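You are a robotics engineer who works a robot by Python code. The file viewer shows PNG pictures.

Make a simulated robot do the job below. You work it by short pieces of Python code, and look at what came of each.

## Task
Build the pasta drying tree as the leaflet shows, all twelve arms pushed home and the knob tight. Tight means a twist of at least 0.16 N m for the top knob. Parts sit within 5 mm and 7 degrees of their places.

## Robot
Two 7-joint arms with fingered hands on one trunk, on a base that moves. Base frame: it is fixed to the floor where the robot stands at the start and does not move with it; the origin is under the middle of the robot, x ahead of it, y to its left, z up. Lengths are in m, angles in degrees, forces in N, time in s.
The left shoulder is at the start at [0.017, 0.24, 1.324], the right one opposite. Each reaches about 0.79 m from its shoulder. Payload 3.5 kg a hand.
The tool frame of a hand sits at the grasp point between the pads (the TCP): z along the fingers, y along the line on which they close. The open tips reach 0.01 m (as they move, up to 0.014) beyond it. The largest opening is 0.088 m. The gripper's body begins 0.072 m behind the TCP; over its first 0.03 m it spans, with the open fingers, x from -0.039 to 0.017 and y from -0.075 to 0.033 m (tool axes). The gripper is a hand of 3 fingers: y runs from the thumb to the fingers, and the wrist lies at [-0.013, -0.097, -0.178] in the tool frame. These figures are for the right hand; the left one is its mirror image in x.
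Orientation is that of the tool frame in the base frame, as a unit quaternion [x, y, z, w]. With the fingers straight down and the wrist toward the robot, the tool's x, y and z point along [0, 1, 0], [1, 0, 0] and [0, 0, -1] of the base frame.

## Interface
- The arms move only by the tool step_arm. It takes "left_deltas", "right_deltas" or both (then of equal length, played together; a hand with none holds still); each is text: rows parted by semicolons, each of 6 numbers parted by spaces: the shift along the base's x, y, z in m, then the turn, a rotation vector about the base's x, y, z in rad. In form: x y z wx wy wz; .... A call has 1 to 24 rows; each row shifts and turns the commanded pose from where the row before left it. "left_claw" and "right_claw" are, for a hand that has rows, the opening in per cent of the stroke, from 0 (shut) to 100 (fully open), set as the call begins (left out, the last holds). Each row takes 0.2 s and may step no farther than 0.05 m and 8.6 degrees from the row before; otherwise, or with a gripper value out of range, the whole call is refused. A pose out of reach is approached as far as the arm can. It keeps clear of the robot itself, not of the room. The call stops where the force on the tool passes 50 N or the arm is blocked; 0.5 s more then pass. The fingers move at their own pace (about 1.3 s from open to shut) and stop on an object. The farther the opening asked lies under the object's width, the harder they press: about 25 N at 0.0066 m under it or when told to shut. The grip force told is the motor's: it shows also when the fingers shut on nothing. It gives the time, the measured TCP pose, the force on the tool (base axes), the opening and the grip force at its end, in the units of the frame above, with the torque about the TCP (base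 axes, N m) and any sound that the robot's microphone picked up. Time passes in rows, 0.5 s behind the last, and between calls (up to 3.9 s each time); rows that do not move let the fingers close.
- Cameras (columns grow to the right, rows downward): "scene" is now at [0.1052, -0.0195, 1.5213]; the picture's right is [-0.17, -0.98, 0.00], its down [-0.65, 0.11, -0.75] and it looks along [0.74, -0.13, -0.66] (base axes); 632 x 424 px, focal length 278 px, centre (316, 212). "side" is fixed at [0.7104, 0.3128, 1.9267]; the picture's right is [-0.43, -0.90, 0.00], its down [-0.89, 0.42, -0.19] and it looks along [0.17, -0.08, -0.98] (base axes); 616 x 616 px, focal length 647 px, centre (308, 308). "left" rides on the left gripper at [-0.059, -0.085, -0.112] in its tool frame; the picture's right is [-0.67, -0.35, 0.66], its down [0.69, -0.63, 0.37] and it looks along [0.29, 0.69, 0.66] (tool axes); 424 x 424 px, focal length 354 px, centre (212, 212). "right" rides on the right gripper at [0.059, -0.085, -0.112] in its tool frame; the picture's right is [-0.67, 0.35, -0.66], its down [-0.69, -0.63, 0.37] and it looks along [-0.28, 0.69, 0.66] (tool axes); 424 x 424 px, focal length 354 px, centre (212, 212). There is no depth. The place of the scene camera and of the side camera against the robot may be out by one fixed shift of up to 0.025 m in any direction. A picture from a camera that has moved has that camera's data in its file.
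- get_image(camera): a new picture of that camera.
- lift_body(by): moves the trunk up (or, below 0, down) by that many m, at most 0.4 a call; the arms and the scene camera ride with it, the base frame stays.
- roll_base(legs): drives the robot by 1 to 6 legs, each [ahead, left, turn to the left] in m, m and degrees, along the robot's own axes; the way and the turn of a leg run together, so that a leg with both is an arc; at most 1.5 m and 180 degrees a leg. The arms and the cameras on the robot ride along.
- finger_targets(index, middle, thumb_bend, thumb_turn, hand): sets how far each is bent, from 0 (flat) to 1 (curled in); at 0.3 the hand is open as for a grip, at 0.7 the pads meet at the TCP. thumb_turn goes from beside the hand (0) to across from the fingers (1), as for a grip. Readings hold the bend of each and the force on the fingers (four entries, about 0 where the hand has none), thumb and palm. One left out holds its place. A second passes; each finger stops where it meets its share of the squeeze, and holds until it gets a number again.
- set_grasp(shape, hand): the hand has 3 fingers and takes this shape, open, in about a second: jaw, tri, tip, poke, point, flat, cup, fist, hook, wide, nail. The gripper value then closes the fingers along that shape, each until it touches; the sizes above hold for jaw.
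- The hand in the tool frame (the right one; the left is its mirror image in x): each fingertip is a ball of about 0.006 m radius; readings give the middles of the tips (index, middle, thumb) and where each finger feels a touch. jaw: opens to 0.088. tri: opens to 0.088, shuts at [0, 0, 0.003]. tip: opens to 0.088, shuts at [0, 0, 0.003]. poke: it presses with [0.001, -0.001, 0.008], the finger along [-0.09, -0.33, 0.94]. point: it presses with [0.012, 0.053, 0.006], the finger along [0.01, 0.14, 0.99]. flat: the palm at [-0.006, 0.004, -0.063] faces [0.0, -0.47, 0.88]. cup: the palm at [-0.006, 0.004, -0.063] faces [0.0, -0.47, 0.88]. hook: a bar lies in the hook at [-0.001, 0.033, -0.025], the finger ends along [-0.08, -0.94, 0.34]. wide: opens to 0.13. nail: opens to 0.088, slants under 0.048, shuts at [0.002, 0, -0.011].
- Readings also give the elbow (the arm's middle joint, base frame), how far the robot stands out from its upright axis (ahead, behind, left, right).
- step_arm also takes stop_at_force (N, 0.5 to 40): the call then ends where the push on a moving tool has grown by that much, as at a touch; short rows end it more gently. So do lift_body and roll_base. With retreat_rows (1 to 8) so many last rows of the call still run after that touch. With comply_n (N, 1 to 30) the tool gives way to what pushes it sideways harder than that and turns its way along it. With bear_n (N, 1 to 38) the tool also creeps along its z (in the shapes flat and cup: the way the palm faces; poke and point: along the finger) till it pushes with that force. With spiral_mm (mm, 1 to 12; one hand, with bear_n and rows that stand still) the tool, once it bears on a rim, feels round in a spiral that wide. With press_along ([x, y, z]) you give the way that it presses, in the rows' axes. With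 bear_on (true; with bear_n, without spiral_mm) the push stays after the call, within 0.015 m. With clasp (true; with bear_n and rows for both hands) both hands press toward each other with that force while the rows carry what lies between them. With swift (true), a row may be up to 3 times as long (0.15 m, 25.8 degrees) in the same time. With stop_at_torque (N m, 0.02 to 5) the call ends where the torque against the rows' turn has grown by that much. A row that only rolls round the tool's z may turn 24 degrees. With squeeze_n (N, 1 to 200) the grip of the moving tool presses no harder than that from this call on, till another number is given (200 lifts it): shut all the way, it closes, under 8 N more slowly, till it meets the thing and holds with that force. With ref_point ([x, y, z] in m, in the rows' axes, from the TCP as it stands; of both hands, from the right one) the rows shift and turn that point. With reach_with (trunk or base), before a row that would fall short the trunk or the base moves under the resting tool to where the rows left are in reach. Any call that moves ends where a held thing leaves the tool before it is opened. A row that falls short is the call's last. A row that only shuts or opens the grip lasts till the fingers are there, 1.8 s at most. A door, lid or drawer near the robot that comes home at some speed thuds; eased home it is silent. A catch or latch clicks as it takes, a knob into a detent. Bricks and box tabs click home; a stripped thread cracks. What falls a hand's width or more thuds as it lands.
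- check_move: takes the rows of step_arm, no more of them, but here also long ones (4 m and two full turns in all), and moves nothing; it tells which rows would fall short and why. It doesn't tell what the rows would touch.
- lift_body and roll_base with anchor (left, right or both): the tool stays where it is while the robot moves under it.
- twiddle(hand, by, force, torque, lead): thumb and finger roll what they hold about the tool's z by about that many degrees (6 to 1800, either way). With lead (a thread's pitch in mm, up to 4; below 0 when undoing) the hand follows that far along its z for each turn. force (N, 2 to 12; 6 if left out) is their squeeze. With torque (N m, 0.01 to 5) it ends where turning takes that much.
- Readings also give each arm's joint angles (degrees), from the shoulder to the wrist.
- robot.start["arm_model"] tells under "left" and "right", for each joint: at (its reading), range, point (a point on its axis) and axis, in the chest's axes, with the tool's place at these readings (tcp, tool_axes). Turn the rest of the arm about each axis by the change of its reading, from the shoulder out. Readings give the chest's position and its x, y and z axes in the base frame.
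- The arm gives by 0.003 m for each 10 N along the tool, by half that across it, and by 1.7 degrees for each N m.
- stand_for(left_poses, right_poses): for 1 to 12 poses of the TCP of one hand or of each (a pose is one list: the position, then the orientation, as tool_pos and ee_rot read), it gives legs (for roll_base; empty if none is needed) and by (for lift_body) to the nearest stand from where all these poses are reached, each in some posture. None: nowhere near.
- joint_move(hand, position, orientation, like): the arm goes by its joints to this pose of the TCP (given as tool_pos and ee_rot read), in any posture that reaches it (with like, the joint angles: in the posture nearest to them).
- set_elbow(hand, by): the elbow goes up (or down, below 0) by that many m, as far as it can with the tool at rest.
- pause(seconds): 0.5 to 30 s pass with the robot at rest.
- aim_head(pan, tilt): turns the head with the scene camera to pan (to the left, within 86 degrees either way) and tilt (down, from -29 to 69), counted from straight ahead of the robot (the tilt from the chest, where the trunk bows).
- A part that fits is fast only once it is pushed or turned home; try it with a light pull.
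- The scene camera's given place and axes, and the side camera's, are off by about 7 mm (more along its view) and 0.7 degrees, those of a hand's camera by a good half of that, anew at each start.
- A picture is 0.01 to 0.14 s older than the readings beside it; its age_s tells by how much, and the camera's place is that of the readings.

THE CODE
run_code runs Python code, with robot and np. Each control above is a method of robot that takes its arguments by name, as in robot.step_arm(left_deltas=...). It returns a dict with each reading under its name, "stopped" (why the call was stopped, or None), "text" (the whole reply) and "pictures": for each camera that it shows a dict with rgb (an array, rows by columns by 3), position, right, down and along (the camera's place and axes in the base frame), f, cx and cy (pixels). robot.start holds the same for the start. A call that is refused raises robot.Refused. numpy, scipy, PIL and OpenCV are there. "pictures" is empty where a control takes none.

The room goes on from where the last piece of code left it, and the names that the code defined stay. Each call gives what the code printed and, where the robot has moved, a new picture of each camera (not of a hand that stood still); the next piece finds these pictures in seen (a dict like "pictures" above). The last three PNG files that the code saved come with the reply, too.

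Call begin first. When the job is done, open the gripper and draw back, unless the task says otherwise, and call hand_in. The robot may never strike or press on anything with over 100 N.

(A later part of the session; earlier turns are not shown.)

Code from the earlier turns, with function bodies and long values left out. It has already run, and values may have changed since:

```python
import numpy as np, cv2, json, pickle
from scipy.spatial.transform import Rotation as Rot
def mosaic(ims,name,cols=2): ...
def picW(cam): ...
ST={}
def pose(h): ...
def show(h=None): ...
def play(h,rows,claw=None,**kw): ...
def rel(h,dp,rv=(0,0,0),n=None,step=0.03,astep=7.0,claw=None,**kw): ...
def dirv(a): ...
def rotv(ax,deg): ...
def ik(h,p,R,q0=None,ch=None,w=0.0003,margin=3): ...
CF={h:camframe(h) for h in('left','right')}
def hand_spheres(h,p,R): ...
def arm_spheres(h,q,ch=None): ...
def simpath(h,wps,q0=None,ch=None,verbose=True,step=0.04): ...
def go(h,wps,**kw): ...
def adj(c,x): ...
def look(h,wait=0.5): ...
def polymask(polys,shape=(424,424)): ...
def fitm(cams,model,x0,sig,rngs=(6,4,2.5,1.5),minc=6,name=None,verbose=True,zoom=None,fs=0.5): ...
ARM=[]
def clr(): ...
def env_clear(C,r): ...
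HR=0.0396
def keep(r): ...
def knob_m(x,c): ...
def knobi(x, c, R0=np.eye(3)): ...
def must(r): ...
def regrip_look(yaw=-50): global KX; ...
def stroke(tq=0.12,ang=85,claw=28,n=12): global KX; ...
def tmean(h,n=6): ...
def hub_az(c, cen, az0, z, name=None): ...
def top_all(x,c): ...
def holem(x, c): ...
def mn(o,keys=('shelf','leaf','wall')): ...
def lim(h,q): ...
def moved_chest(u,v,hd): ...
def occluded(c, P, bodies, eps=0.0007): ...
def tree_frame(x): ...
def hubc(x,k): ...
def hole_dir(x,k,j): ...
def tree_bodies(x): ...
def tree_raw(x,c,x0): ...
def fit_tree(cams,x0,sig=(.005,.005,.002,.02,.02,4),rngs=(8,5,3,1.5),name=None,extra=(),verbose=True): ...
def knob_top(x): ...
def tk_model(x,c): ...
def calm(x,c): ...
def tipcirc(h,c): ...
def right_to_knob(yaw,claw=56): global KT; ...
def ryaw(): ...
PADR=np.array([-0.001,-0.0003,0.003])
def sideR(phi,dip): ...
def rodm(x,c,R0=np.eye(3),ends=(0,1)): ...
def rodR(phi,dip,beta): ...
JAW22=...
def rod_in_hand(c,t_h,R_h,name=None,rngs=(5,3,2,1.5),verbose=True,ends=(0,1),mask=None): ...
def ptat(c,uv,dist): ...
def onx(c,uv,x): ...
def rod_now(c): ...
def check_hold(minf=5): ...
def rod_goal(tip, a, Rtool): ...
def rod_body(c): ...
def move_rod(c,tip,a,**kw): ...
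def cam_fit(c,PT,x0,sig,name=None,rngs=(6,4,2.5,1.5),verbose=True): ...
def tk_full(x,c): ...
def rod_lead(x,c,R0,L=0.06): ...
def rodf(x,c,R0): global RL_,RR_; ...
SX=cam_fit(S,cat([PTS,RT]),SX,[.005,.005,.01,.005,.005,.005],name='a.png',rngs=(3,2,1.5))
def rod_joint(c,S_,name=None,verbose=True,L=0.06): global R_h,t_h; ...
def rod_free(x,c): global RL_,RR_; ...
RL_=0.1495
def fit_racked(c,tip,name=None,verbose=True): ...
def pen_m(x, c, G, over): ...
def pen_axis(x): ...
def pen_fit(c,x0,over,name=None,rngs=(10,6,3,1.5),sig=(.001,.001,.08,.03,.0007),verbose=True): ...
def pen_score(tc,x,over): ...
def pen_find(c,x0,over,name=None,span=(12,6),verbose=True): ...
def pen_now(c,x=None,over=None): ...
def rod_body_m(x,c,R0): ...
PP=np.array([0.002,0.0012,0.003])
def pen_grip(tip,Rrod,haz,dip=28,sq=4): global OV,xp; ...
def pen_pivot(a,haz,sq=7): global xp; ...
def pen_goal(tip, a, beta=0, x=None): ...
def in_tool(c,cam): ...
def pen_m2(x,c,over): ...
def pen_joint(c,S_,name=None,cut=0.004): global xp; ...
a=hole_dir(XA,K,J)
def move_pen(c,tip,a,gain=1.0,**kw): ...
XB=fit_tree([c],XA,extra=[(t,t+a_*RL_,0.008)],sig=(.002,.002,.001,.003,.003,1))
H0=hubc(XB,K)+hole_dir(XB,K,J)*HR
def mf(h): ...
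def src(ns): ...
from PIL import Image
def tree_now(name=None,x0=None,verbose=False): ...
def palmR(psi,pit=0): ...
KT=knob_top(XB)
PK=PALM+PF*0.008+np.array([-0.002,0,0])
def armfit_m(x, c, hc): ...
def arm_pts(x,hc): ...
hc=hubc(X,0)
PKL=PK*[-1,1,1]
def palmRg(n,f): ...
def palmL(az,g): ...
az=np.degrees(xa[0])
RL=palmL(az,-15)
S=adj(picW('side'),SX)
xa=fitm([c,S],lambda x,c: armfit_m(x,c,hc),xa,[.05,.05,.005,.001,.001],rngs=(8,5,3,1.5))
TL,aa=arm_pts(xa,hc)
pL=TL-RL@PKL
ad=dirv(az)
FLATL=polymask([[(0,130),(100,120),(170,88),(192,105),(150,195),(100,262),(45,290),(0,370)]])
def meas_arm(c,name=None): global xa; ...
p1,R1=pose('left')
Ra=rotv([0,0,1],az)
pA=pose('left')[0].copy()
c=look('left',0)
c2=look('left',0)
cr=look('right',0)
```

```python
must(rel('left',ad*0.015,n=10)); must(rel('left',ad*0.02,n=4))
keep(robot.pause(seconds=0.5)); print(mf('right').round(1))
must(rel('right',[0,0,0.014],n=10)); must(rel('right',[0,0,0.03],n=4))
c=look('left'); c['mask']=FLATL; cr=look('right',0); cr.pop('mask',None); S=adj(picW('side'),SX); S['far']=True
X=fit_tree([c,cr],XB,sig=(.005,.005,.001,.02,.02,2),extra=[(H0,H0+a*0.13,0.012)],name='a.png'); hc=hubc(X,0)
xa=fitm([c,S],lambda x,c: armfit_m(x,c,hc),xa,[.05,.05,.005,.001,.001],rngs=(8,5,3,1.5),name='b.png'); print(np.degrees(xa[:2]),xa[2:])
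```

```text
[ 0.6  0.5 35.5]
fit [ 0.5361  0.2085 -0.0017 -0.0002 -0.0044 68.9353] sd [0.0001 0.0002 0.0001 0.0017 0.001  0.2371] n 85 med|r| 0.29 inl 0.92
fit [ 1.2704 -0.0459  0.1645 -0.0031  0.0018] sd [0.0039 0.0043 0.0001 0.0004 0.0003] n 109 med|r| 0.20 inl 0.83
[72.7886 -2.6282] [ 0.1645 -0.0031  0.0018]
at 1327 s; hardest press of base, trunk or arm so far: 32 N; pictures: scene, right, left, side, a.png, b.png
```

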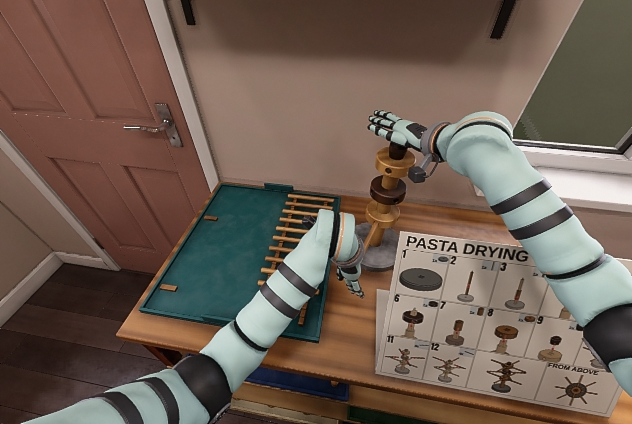

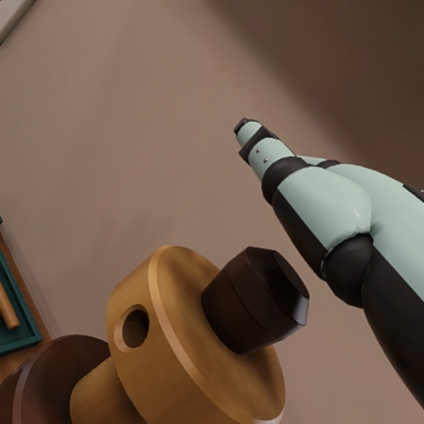

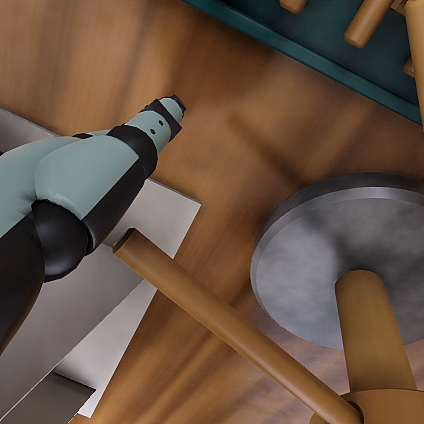

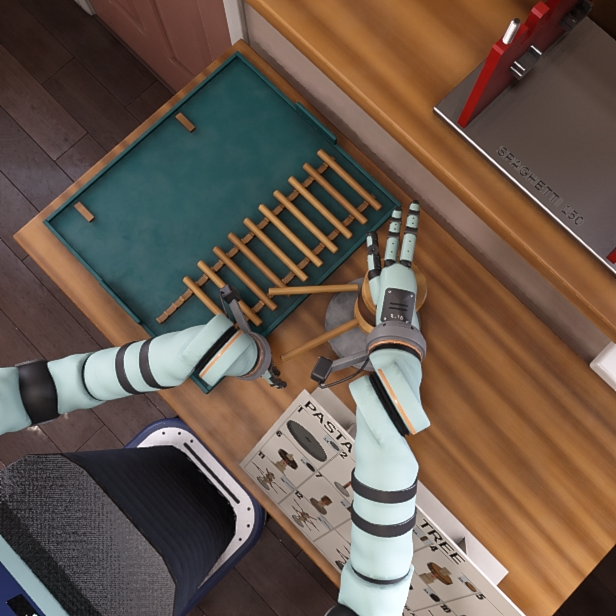

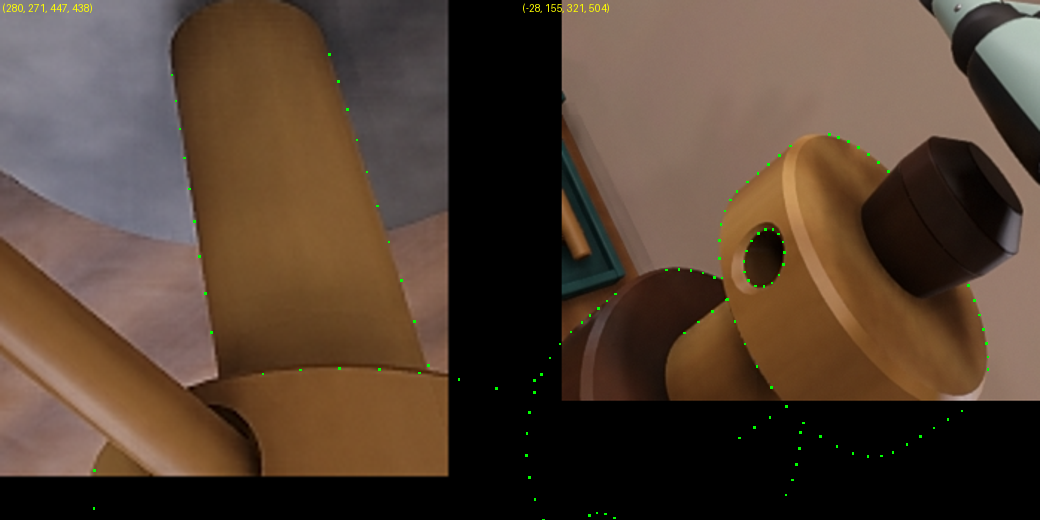

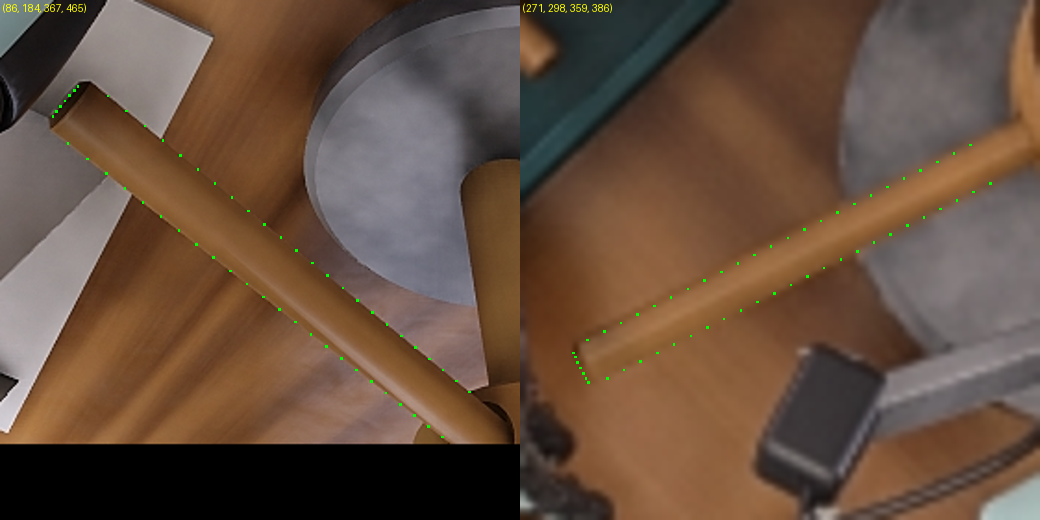

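```python
TL,aa=arm_pts(xa,hc); az=np.degrees(xa[0]); ad=dirv(az); print(TL,aa)
must(go('left',[(pose('left')[0]+ad*0.015+[0.035,0,0.075],None)],stop_at_force=3))
Rg=rodR(az,3,-35); gp=TL-aa*0.011; pg=gp-Rg@PP
must(go('left',[(pg+ad*0.05+[0.03,0,0.04],Rg)],stop_at_force=3))
keep(robot.set_grasp(shape='jaw',hand='left'))
must(go('left',[(pg+ad*0.03,Rg)],claw=24,stop_at_force=3))
c=look('left'); c['mask']=JAW22; clr(); S=adj(picW('side'),SX); S['far']=True
xa2=fitm([c,S],lambda x,c: armfit_m(x,c,hc),xa,[.05,.05,.005,.001,.001],rngs=(8,5,3,1.5),name='b.png'); print(np.degrees(xa2[:2]),xa2[2:],arm_pts(xa2,hc)[0], c['tp']+c['tR']@PP)
```

```text
[0.5877 0.3649 0.9548] [ 0.2956  0.9542 -0.0459]
left {'counter': 0.091, 'wall': 0.399, 'shelf': 0.434, 'leaf': 0.031, 'tray': 0.057, 'post': 0.124} elbow [0.85 0.62 1.02]
right {'counter': 0.241, 'wall': 0.185, 'shelf': 0.159, 'leaf': 0.062, 'tray': 0.264, 'post': -0.012} elbow [0.28 0.53 1.12]
fit [ 1.2694 -0.0117  0.1637 -0.0035 -0.0056] sd [0.0035 0.0102 0.0004 0.0005 0.0011] n 106 med|r| 0.23 inl 0.76
[72.7329 -0.6698] [ 0.1637 -0.0035 -0.0056] [0.588  0.3641 0.9521] [0.5924 0.3839 0.9551]
at 1340 s; hardest press of base, trunk or arm so far: 32 N; pictures: scene, left, side, b.png
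```

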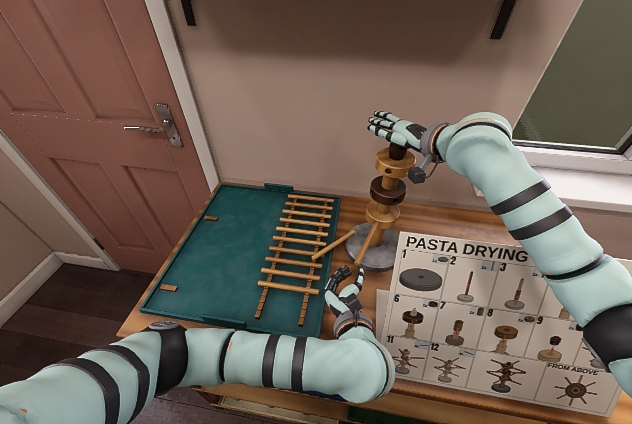

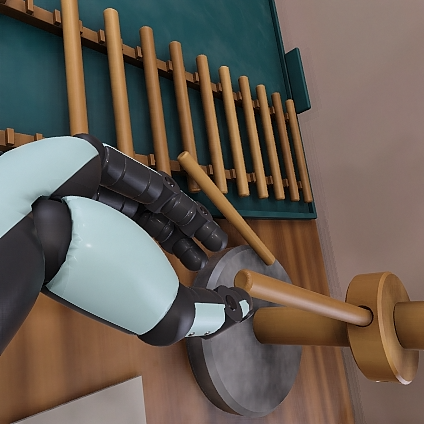

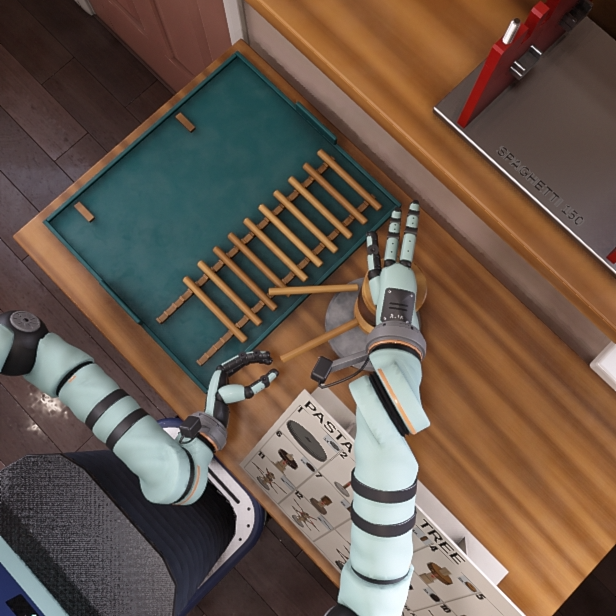

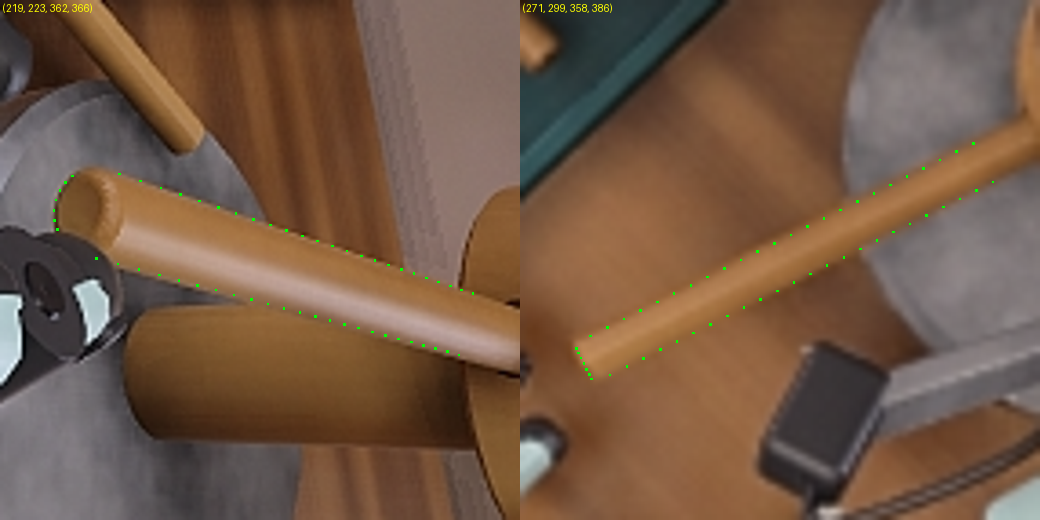

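```python
TL2=np.array([0.588,0.3643,0.953]); gp=TL2-aa*0.011
must(rel('left',gp-(c['tp']+c['tR']@PP),n=8,stop_at_force=1.8))
must(rel('left',[0,0,0],n=6,claw=0,squeeze_n=5)); print(ST['left_opening'],ST['left_finger forces'],(Ra.T@mf('left')).round(2))
ims=[]
for i in range(4):
    if i: must(play('left',[np.r_[ad*0.002,0,0,0]]+[np.zeros(6)]*4))
    print(i,(Ra.T@mf('left')).round(2),ST['left_finger forces'])
    ims.append(Image.fromarray(picW('side')['rgb'][270:380,260:440]).resize((720,440),Image.LANCZOS))
    if (Ra.T@mf('left'))[0]<-1.5: break
cr=look('right',0); cr.pop('mask',None)
X2=fit_tree([cr],X,sig=(.005,.005,.001,.02,.02,2)); print((hubc(X2,2)-hubc(X,2))*1000)
mosaic([ims[0],ims[-1]],'a.png',cols=1)
```

```text
0.0052 [2.3, 0.9, 0.1, 0.1, 3.2, 0.1] [-0.03  0.26  0.15]
0 [-0.03  0.26  0.15] [2.3, 0.9, 0.1, 0.1, 3.2, 0.1]
1 [0.01 0.17 0.09] [3.3, 0.9, 0.1, 0.0, 4.0, 0.0]
2 [ 0.23 -0.14  0.17] [3.2, 1.0, 0.0, 0.1, 3.9, 0.1]
3 [-0.05 -0.36  0.2 ] [3.0, 0.6, 0.0, 0.0, 3.3, 0.1]
fit [ 0.5367  0.2076 -0.0019 -0.0047  0.0007 69.2046] sd [0.0001 0.0004 0.0002 0.0018 0.0028 0.2205] n 62 med|r| 0.25 inl 0.97
[ 0.2562 -0.5339 -0.1867]
at 1348 s; hardest press of base, trunk or arm so far: 32 N; pictures: scene, left, side, a.png
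```

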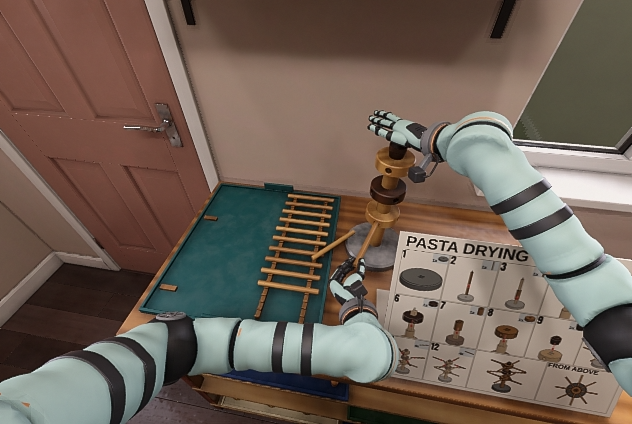

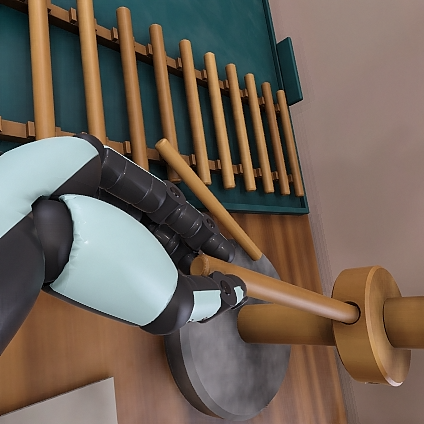

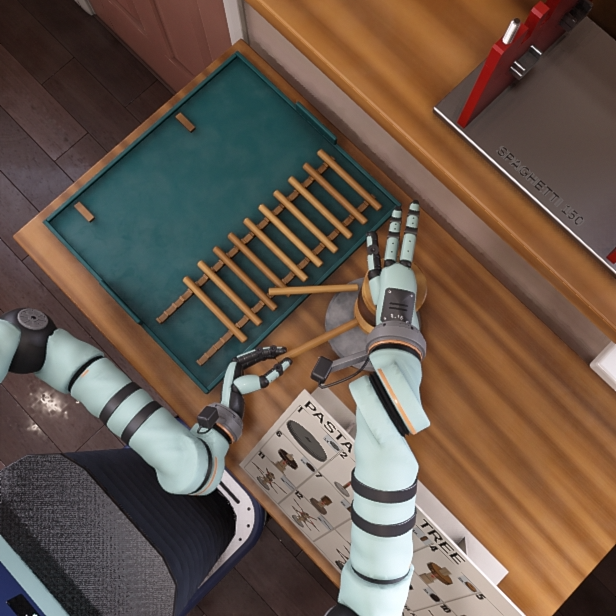

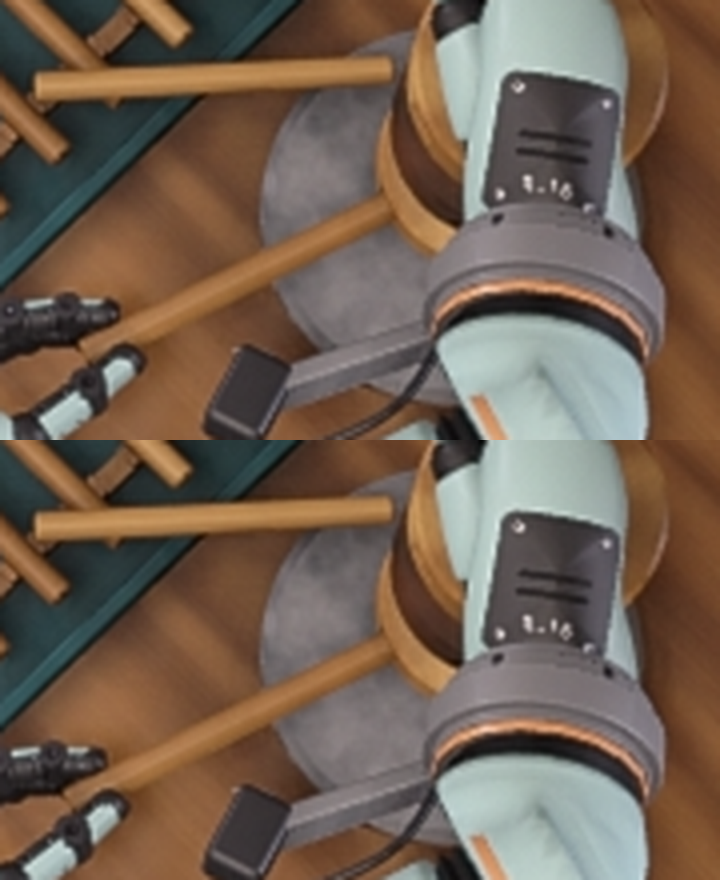

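```python
for i in range(8):
    must(play('left',[np.r_[-ad*0.0015,0,0,0]]+[np.zeros(6)]*3)); F=Ra.T@mf('left'); print(i,F.round(2),ST['left_finger forces'])
    if F[0]>1.0: break
must(rel('left',[0,0,0],n=4,claw=24,squeeze_n=200))
must(rel('left',ad*0.03,n=6,stop_at_force=2))
must(rel('left',[0.04,0.0,0.06],n=4))
c=look('left'); c['mask']=JAW22; cr=look('right',0); cr.pop('mask',None); S=adj(picW('side'),SX); S['far']=True
X=fit_tree([c,cr],X,sig=(.005,.005,.001,.02,.02,2),extra=[(H0,H0+ad*0.13,0.012)]); hc=hubc(X,0)
xa=fitm([c,S],lambda x,c: armfit_m(x,c,hc),xa,[.05,.05,.005,.001,.001],rngs=(8,5,3,1.5),name='b.png'); print(np.degrees(xa[:2]),xa[2:])
R0_=rotv([0,0,1],44)
x0r=fitm([c,S],lambda x,c: rodm(x,c,R0_),[0.588,0.188,0.854,0,0,0],[.004,.004,.002,.001,.02,.03],rngs=(7,4,2.5,1.5),name='a.png')
T0=x0r[:3]; R0r=Rot.from_rotvec(x0r[3:]).as_matrix()@R0_; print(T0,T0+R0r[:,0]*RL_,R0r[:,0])
src(['rod_goal','rod_in_hand','rod_now']); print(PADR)
```

```text
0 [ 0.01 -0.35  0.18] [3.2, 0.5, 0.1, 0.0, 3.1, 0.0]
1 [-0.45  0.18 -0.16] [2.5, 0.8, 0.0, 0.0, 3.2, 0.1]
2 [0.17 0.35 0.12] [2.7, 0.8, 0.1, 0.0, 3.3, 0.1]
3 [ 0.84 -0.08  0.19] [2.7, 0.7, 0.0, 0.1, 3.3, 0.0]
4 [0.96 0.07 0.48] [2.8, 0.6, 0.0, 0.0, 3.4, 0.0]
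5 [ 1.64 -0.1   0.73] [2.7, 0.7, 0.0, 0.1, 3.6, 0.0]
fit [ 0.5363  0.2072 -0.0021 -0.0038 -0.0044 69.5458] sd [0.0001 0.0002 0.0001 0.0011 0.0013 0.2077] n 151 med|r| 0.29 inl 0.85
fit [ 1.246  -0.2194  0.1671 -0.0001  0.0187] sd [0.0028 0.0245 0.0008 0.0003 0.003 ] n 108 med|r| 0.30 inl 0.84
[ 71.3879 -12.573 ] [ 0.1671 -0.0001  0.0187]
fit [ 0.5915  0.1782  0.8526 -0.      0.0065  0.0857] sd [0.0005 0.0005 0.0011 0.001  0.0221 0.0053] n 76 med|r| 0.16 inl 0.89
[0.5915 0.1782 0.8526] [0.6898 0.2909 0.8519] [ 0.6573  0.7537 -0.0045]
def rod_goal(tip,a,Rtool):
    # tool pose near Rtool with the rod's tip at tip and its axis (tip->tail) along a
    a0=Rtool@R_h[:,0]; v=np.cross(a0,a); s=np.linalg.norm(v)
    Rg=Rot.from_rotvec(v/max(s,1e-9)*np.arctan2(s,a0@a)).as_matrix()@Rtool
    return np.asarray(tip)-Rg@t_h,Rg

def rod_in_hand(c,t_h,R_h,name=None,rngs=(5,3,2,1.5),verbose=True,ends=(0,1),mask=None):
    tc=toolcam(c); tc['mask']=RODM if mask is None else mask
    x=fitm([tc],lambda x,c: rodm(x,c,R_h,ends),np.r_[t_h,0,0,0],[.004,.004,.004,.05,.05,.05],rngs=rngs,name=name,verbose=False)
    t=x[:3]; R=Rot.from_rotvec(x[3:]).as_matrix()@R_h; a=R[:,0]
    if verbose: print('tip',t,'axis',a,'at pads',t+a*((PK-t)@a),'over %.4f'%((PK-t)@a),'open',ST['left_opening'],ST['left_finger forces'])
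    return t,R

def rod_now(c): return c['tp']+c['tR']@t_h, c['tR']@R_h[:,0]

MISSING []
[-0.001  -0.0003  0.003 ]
at 1359 s; hardest press of base, trunk or arm so far: 32 N; pictures: scene, left, side, b.png, a.png
```

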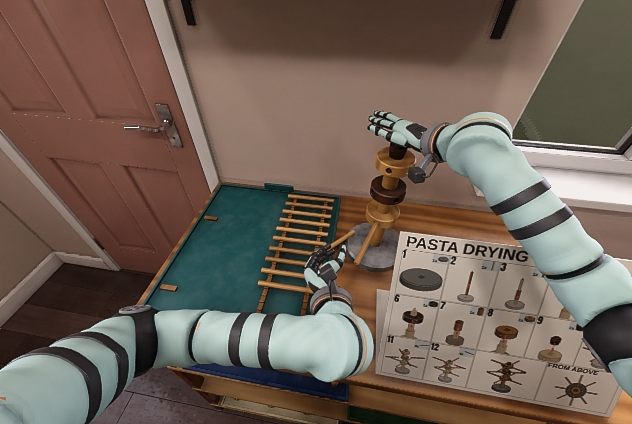

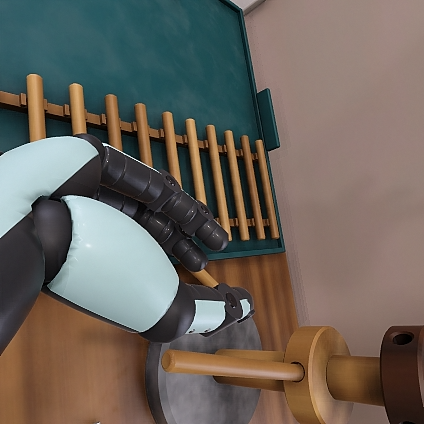

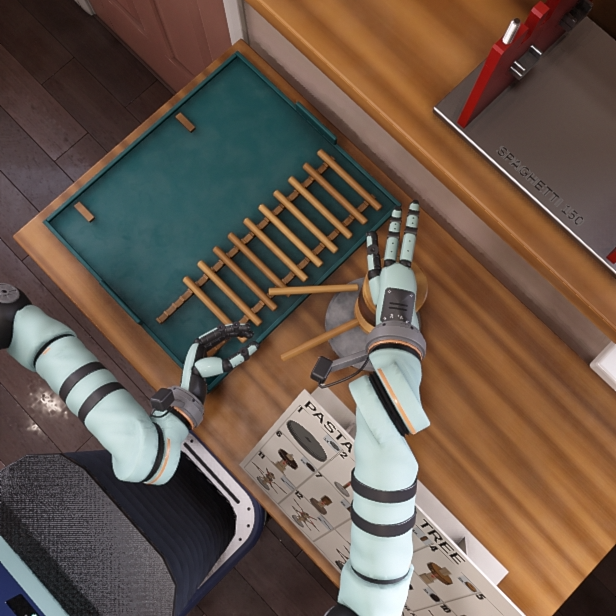

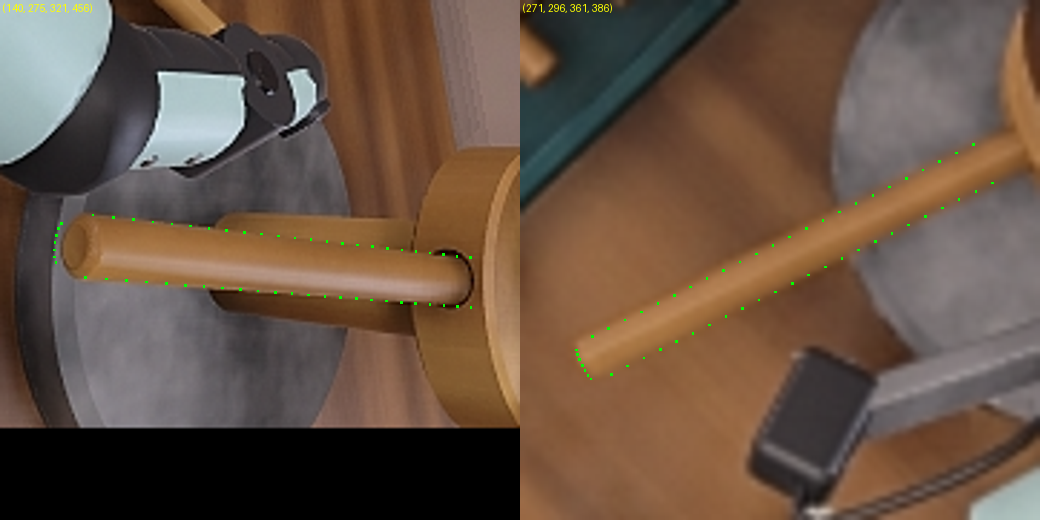

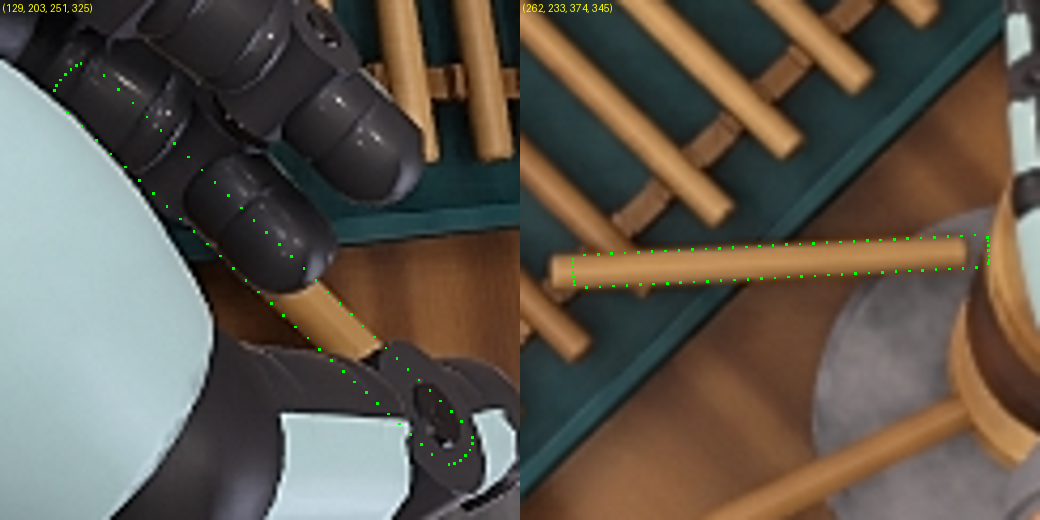

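```python
XB=X.copy(); T0=T0+R0r[:,0]*0.008; T0[2]=0.854; a0=dirv(48.9)
must(rel('right',[-0.07,0.02,0.015],n=4))
for dip,beta,s in [(82,30,0.045),(80,25,0.045),(88,35,0.04)]:
    Rg=rodR(48.9,dip,beta); gp=T0+a0*(RL_-s); pg=gp-Rg@PADR
    print(dip,beta,'y',Rg[:,1].round(2),'cam',(pg+Rg@CF['left'][0]).round(3),'dist axis %.3f'%np.linalg.norm((pg+Rg@CF['left'][0])[:2]-XB[:2]))
    simpath('left',[(pg+[0.03,0.02,0.1],Rg),(pg,Rg)])
    Rp=rodR(0.5,dip,beta); pp=np.array([0.8165-s,0.415,0.848])-Rp@PADR
    simpath('left',[(pg+[0.03,0.02,0.1],Rg),(pg,Rg),(pp,Rp)],verbose=True)
```

```text
82 30 y [ 0.65 -0.57  0.5 ] cam [0.537 0.32  0.915] dist axis 0.113
   [0.696 0.285 0.957] [  67.   22.  -85.   83.  137.  139. -108.] err 0.000 0.0 {'counter': 0.105, 'wall': 0.278, 'shelf': 0.339, 'leaf': 0.019, 'tray': 0.071, 'post': 0.068} elbow [0.85 0.51 1.15]
   [0.666 0.265 0.857] [ 57.   4. -80.  49. 140. 112. -92.] err 0.000 0.0 {'counter': 0.005, 'wall': 0.258, 'shelf': 0.386, 'leaf': -0.004, 'tray': -0.005, 'post': 0.047} elbow [0.77 0.55 1.09]
   [0.696 0.285 0.957] [  67.   22.  -85.   83.  137.  139. -108.] err 0.000 0.0 {'counter': 0.105, 'wall': 0.278, 'shelf': 0.339, 'leaf': 0.019, 'tray': 0.071, 'post': 0.068} elbow [0.85 0.51 1.15]
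   [0.666 0.265 0.857] [ 57.   4. -80.  49. 140. 112. -92.] err 0.000 0.0 {'counter': 0.005, 'wall': 0.258, 'shelf': 0.386, 'leaf': -0.004, 'tray': -0.005, 'post': 0.047} elbow [0.77 0.55 1.09]
   [0.773 0.416 0.851] [  47.   55. -102.  112.  120.   83.  -75.] err 0.000 0.0 {'counter': -0.001, 'wall': 0.29, 'shelf': 0.422, 'leaf': 0.041, 'tray': -0.012, 'post': 0.101} elbow [1.03 0.62 1.14]
80 25 y [ 0.68 -0.6   0.42] cam [0.543 0.32  0.928] dist axis 0.113
   [0.696 0.285 0.957] [  66.   24.  -82.   86.  143.  134. -104.] err 0.000 0.0 {'counter': 0.109, 'wall': 0.276, 'shelf': 0.336, 'leaf': 0.029, 'tray': 0.075, 'post': 0.068} elbow [0.86 0.51 1.15]
   [0.666 0.265 0.857] [ 57.   8. -78.  56. 144. 110. -91.] err 0.000 0.0 {'counter': 0.009, 'wall': 0.256, 'shelf': 0.379, 'leaf': 0.002, 'tray': -0.005, 'post': 0.048} elbow [0.79 0.55 1.09]
   [0.696 0.285 0.957] [  66.   24.  -82.   86.  143.  134. -104.] err 0.000 0.0 {'counter': 0.109, 'wall': 0.276, 'shelf': 0.336, 'leaf': 0.029, 'tray': 0.075, 'post': 0.068} elbow [0.86 0.51 1.15]
   [0.666 0.265 0.857] [ 57.   8. -78.  56. 144. 110. -91.] err 0.000 0.0 {'counter': 0.009, 'wall': 0.256, 'shelf': 0.379, 'leaf': 0.002, 'tray': -0.005, 'post': 0.048} elbow [0.79 0.55 1.09]
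   [0.773 0.416 0.851] [ 44.  57. -96. 114. 128.  74. -76.] err 0.000 0.0 {'counter': 0.003, 'wall': 0.288, 'shelf': 0.421, 'leaf': 0.052, 'tray': -0.012, 'post': 0.104} elbow [1.04 0.63 1.14]
88 35 y [ 0.62 -0.54  0.57] cam [0.53  0.316 0.899] dist axis 0.109
   [0.698 0.289 0.957] [  70.   18.  -89.   77.  133.  148. -115.] err 0.000 0.0 {'counter': 0.101, 'wall': 0.282, 'shelf': 0.339, 'leaf': -0.0, 'tray': 0.067, 'post': 0.064} elbow [0.82 0.51 1.16]
   [0.668 0.269 0.857] [ 58.  -3. -81.  37. 138. 114. -96.] err 0.000 0.0 {'counter': 0.001, 'wall': 0.262, 'shelf': 0.386, 'leaf': -0.019, 'tray': -0.009, 'post': 0.044} elbow [0.74 0.56 1.09]
   [0.698 0.289 0.957] [  70.   18.  -89.   77.  133.  148. -115.] err 0.000 0.0 {'counter': 0.101, 'wall': 0.282, 'shelf': 0.339, 'leaf': -0.0, 'tray': 0.067, 'post': 0.064} elbow [0.82 0.51 1.16]
   [0.668 0.269 0.857] [ 58.  -3. -81.  37. 138. 114. -96.] err 0.000 0.0 {'counter': 0.001, 'wall': 0.262, 'shelf': 0.386, 'leaf': -0.019, 'tray': -0.009, 'post': 0.044} elbow [0.74 0.56 1.09]
   [0.778 0.416 0.851] [  51.   50. -109.  111.  114.   99.  -81.] err 0.000 0.0 {'counter': -0.005, 'wall': 0.295, 'shelf': 0.418, 'leaf': 0.023, 'tray': -0.012, 'post': 0.099} elbow [1.01 0.59 1.13]
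at 1360 s; hardest press of base, trunk or arm so far: 32 N; pictures: scene, right, side
```

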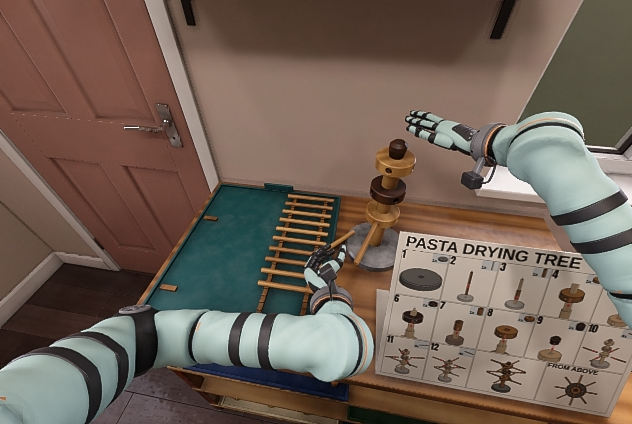

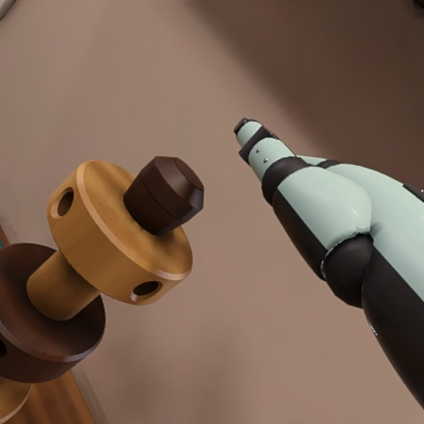

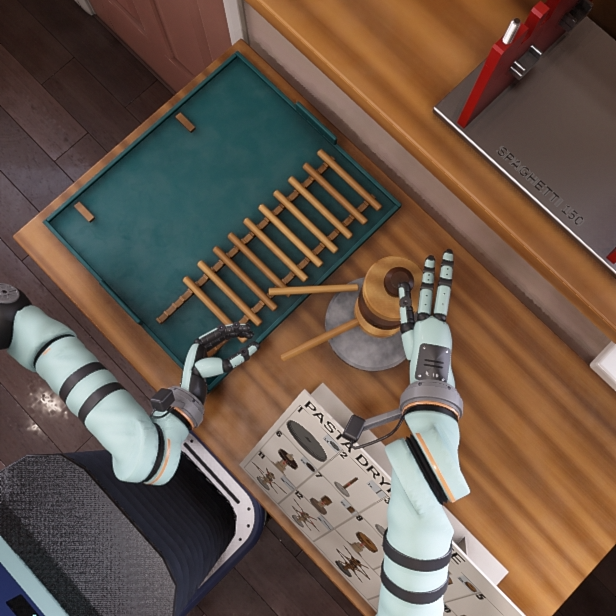

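```python
C_,r_=hand_spheres('left',np.zeros(3),np.eye(3)); print(np.c_[C_,r_].round(3)); print(CF['left'][0],len(arm_spheres('left',ST['left_joint angles'])[1]))
INS=[(0,0)]   # (hub, hole) filled
def seg_d(C,a,b):
    ab=b-a; t=np.clip((C-a)@ab/(ab@ab),0,1); return np.linalg.norm(C-a-t[:,None]*ab,axis=1)
def tree_clear(C,r,X_=None,ins=None):
    X_=XB if X_ is None else X_; ins=INS if ins is None else ins; d=np.full(len(C),9.)
    for k,j in ins: d=np.minimum(d,seg_d(C,hubc(X_,k),hubc(X_,k)+hole_dir(X_,k,j)*0.165-[0,0,0.005])-0.006)
    dh=np.full(len(C),9.)
    for k in range(3):
        h=hubc(X_,k); dr=np.maximum(np.linalg.norm(C[:,:2]-h[:2],axis=1)-HR,0); dz=np.maximum(abs(C[:,2]-h[2])-0.013,0); dh=np.minimum(dh,np.hypot(dr,dz))
    dh=np.minimum(dh,seg_d(C,hubc(X_,0)-[0,0,0.11],hubc(X_,2)+[0,0,0.03])-0.0175)
    return d-r,dh-r
TLf=T0+a0*RL_
for haz,dip,beta in [(45,30,0),(45,40,0),(45,40,15),(35,40,15),(35,45,10),(40,35,15),(30,35,15)]:
    Rg=rodR(haz,dip,beta); gp=TLf-a0*0.011; pg=gp-Rg@PP
    q=ik('left',pg,Rg); C,r=arm_spheres('left',q[0]); d,dh=tree_clear(C,r)
    tips=[pg+Rg@np.array(t) for t in ([-0.005,0.0155,0.003],[0.009,0.0155,0.003],[0,-0.0155,0.002])]
    print(haz,dip,beta,np.round(q[0]),np.round(q[1:],3),'arms %.3f hub %.3f'%(d.min(),dh.min()),mn(env_clear(C,r),keys=('leaf',)),'tips',np.round(tips,3).tolist())
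print([ (k,ARM[k]) for k in range(12)])
```

```text
[[ 0.     0.045 -0.01   0.016]
 [ 0.    -0.045 -0.01   0.012]
 [ 0.     0.04  -0.05   0.022]
 [ 0.    -0.04  -0.05   0.02 ]
 [ 0.01   0.005 -0.09   0.03 ]
 [ 0.01  -0.045 -0.095  0.035]
 [ 0.013 -0.065 -0.135  0.042]
 [ 0.013 -0.097 -0.178  0.055]
 [-0.062 -0.09  -0.12   0.024]
 [-0.035 -0.075 -0.125  0.012]]
[-0.0589 -0.0865 -0.1104] 22
45 30 0 [ 44.  36. -82.  86. 136.  66. -20.] [0.    0.038] arms 0.064 hub 0.145 0.13 tips [[0.695, 0.276, 0.86], [0.7, 0.281, 0.848], [0.676, 0.3, 0.856]]
45 40 0 [ 45.  36. -78.  88. 148.  69. -38.] [0.    0.042] arms 0.047 hub 0.144 0.117 tips [[0.695, 0.275, 0.859], [0.701, 0.282, 0.849], [0.676, 0.3, 0.856]]
45 40 15 [ 46.  32. -84.  85. 131.  80. -40.] [0.    0.025] arms 0.037 hub 0.143 0.095 tips [[0.693, 0.277, 0.863], [0.702, 0.281, 0.853], [0.676, 0.3, 0.852]]
35 40 15 [ 48.  37. -88.  86. 132.  68. -32.] [0.    0.034] arms 0.058 hub 0.149 0.116 tips [[0.691, 0.276, 0.863], [0.7, 0.279, 0.853], [0.678, 0.302, 0.852]]
35 45 10 [ 49.  38. -85.  88. 143.  66. -40.] [0.    0.042] arms 0.047 hub 0.150 0.112 tips [[0.691, 0.275, 0.861], [0.7, 0.279, 0.852], [0.678, 0.302, 0.853]]
40 35 15 [ 47.  35. -88.  84. 126.  72. -27.] [0.    0.029] arms 0.059 hub 0.148 0.113 tips [[0.693, 0.277, 0.863], [0.701, 0.279, 0.852], [0.677, 0.301, 0.852]]
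30 35 15 [ 50.  38. -92.  83. 124.  60. -17.] [0.    0.039] arms 0.079 hub 0.148 0.136 tips [[0.691, 0.276, 0.863], [0.699, 0.277, 0.852], [0.679, 0.303, 0.852]]
[(0, array([0.667 , 0.4512, 0.817 , 0.4528, 0.8442, 0.0059])), (1, array([0.667 , 0.4157, 0.817 , 0.4171, 0.8444, 0.0058])), (2, array([0.667 , 0.3798, 0.817 , 0.3813, 0.8447, 0.0058])), (3, array([0.667 , 0.3443, 0.817 , 0.3456, 0.8448, 0.0057])), (4, array([0.667 , 0.3088, 0.817 , 0.3102, 0.8454, 0.0055])), (5, array([0.667 , 0.2729, 0.817 , 0.2744, 0.8456, 0.0055])), (6, array([0.667 , 0.2373, 0.817 , 0.2389, 0.846 , 0.0054])), (7, array([0.667 , 0.2019, 0.817 , 0.2033, 0.8461, 0.0054])), (8, array([0.667 , 0.1666, 0.817 , 0.1679, 0.8468, 0.0052])), (9, array([0.667 , 0.1315, 0.817 , 0.1328, 0.8473, 0.0051])), (10, array([0.667 , 0.0957, 0.817 , 0.0978, 0.8478, 0.0048])), (11, array([0.667 , 0.0587, 0.817 , 0.0603, 0.8461, 0.0053]))]
at 1360 s; hardest press of base, trunk or arm so far: 32 N; pictures: none, as the robot has not moved
```

```python
Rg=rodR(43,40,12); gp=TLf-a0*0.011; pg=gp-Rg@PP
must(go('left',[(pg+a0*0.04+[0.02,0,0.08],Rg),(pg+a0*0.022+[0,0,0.018],Rg)],claw=19,squeeze_n=200,stop_at_force=3))
c=look('left'); c['mask']=JAW22; S=adj(picW('side'),SX); clr()
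R0_=rotv([0,0,1],48.9)
x0r=fitm([c],lambda x,c: rodm(x,c,R0_),np.r_[T0,0,0,0],[.004,.004,.0003,.001,.005,.02],rngs=(9,6,3,1.5),name='a.png')
T0=x0r[:3]; R0r=Rot.from_rotvec(x0r[3:]).as_matrix()@R0_; print(T0,T0+R0r[:,0]*RL_,R0r[:,0])
Image.fromarray(c['rgb']).resize((1060,1060),Image.LANCZOS).save('b.png')
```

```text
left {'counter': 0.035, 'wall': 0.297, 'shelf': 0.444, 'leaf': 0.117, 'tray': 0.001, 'post': 0.119} elbow [0.97 0.59 1.09]
right {'counter': 0.241, 'wall': 0.205, 'shelf': 0.153, 'leaf': 0.079, 'tray': 0.31, 'post': 0.013} elbow [0.22 0.56 1.12]
fit [ 0.5963  0.1846  0.854   0.     -0.0374  0.0033] sd [0.0027 0.003  0.0003 0.001  0.0147 0.009 ] n 51 med|r| 0.13 inl 0.78
[0.5963 0.1846 0.854 ] [0.6942 0.2976 0.8577] [0.6544 0.7557 0.0245]
at 1370 s; hardest press of base, trunk or arm so far: 32 N; pictures: scene, left, side, a.png, b.png
```

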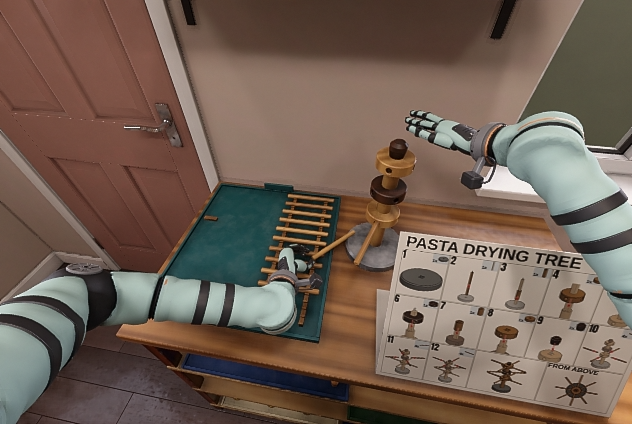

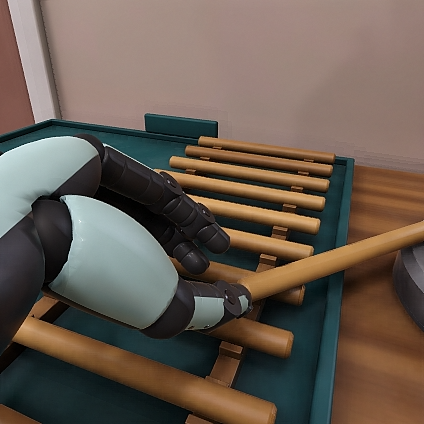

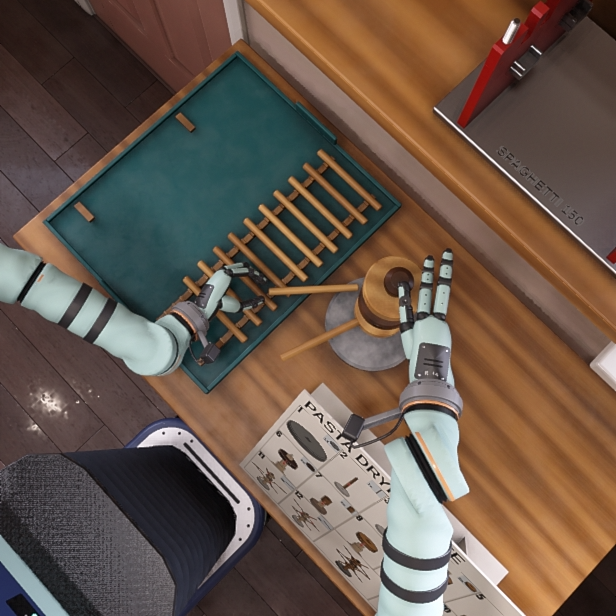

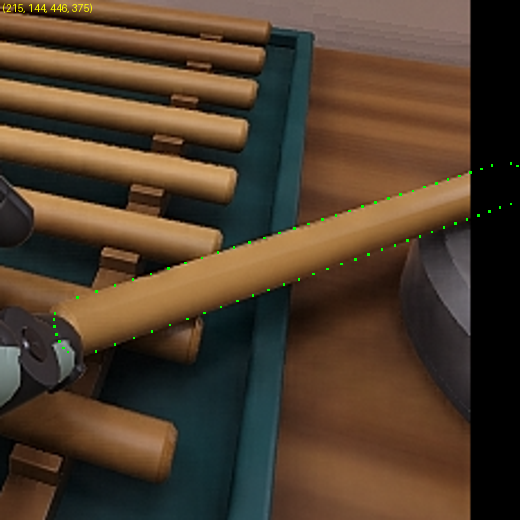

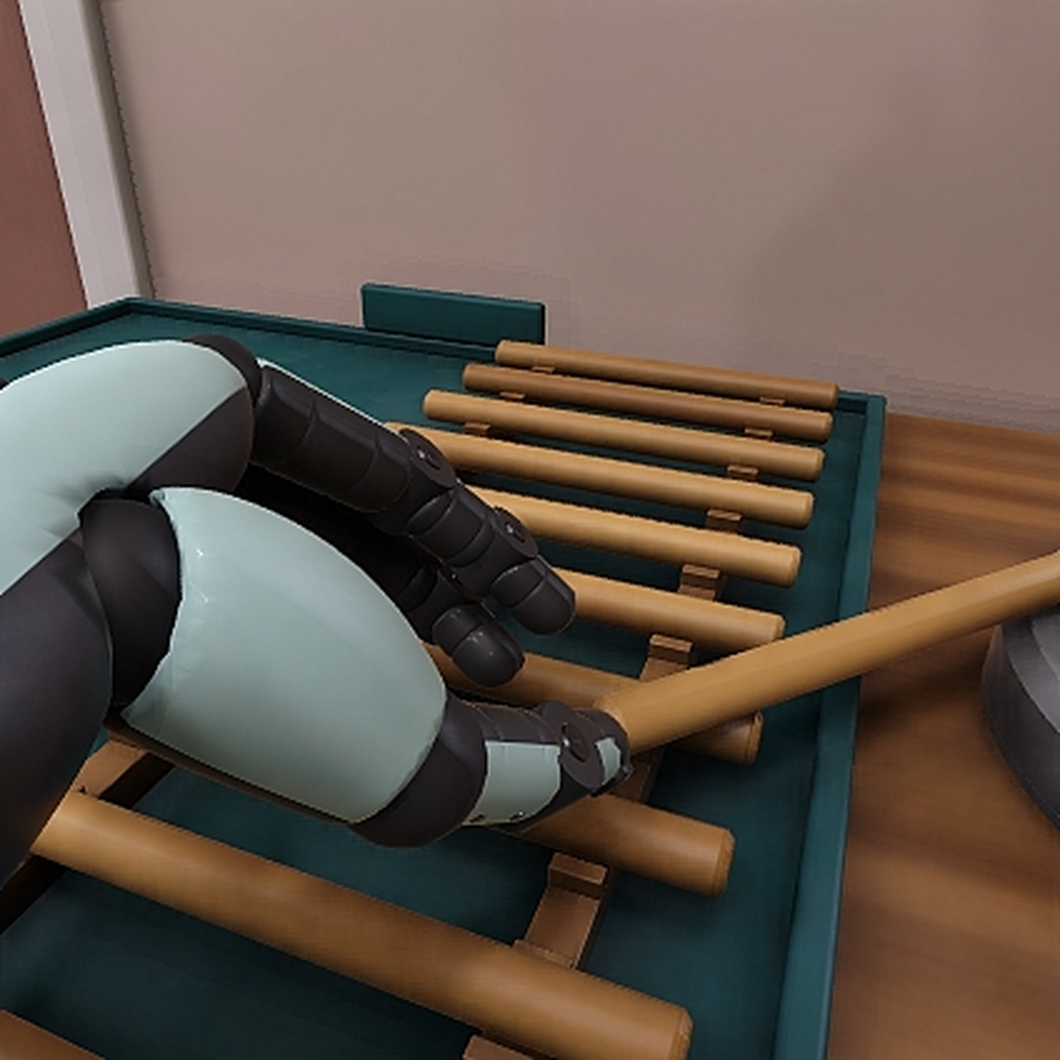

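```python
R0_=rotv([0,0,1],48.9)@rotv([0,1,0],-0.55)
x0r=fitm([c],lambda x,c: rodm(x,c,R0_),np.r_[T0[:2],0.854,0,0,0],[.004,.004,.00005,.0001,.0001,.02],rngs=(6,4,2.5,1.5))
T0=x0r[:3]; R0r=Rot.from_rotvec(x0r[3:]).as_matrix()@R0_; a0=R0r[:,0]; TLf=T0+a0*RL_; print(T0,TLf)
gp=TLf-a0*0.010+[0,0,0.0005]; d=gp-(c['tp']+c['tR']@PP); print(d)
must(rel('left',d+a0*0.014+[0,0,0.008],n=3,stop_at_force=1.8))
c=look('left'); d=gp-(c['tp']+c['tR']@PP); print(d)
r=rel('left',d,n=8,stop_at_force=1.5); print(ST['left_finger forces'],ST.get('left_touch'))
c=look('left'); print(gp-(c['tp']+c['tR']@PP))
Image.fromarray(c['rgb'][130:380,100:350]).resize((1000,1000),Image.LANCZOS).save('b.png')
```

```text
fit [ 0.5963  0.1845  0.854   0.     -0.     -0.011 ] sd [0.0027 0.003  0.0001 0.0001 0.0001 0.0022] n 51 med|r| 0.20 inl 0.84
[0.5963 0.1845 0.854 ] [0.6958 0.296  0.8554]
[-0.0155 -0.018  -0.0152]
[-0.0092 -0.0108 -0.008 ]
[0.0, 0.7, 0.0, 0.0, 0.1, 0.0] [None, [0.0132, 0.0175, 0.0068], None]
[ 0.0004 -0.001  -0.0001]
at 1374 s; hardest press of base, trunk or arm so far: 32 N; pictures: scene, left, side, b.png
```

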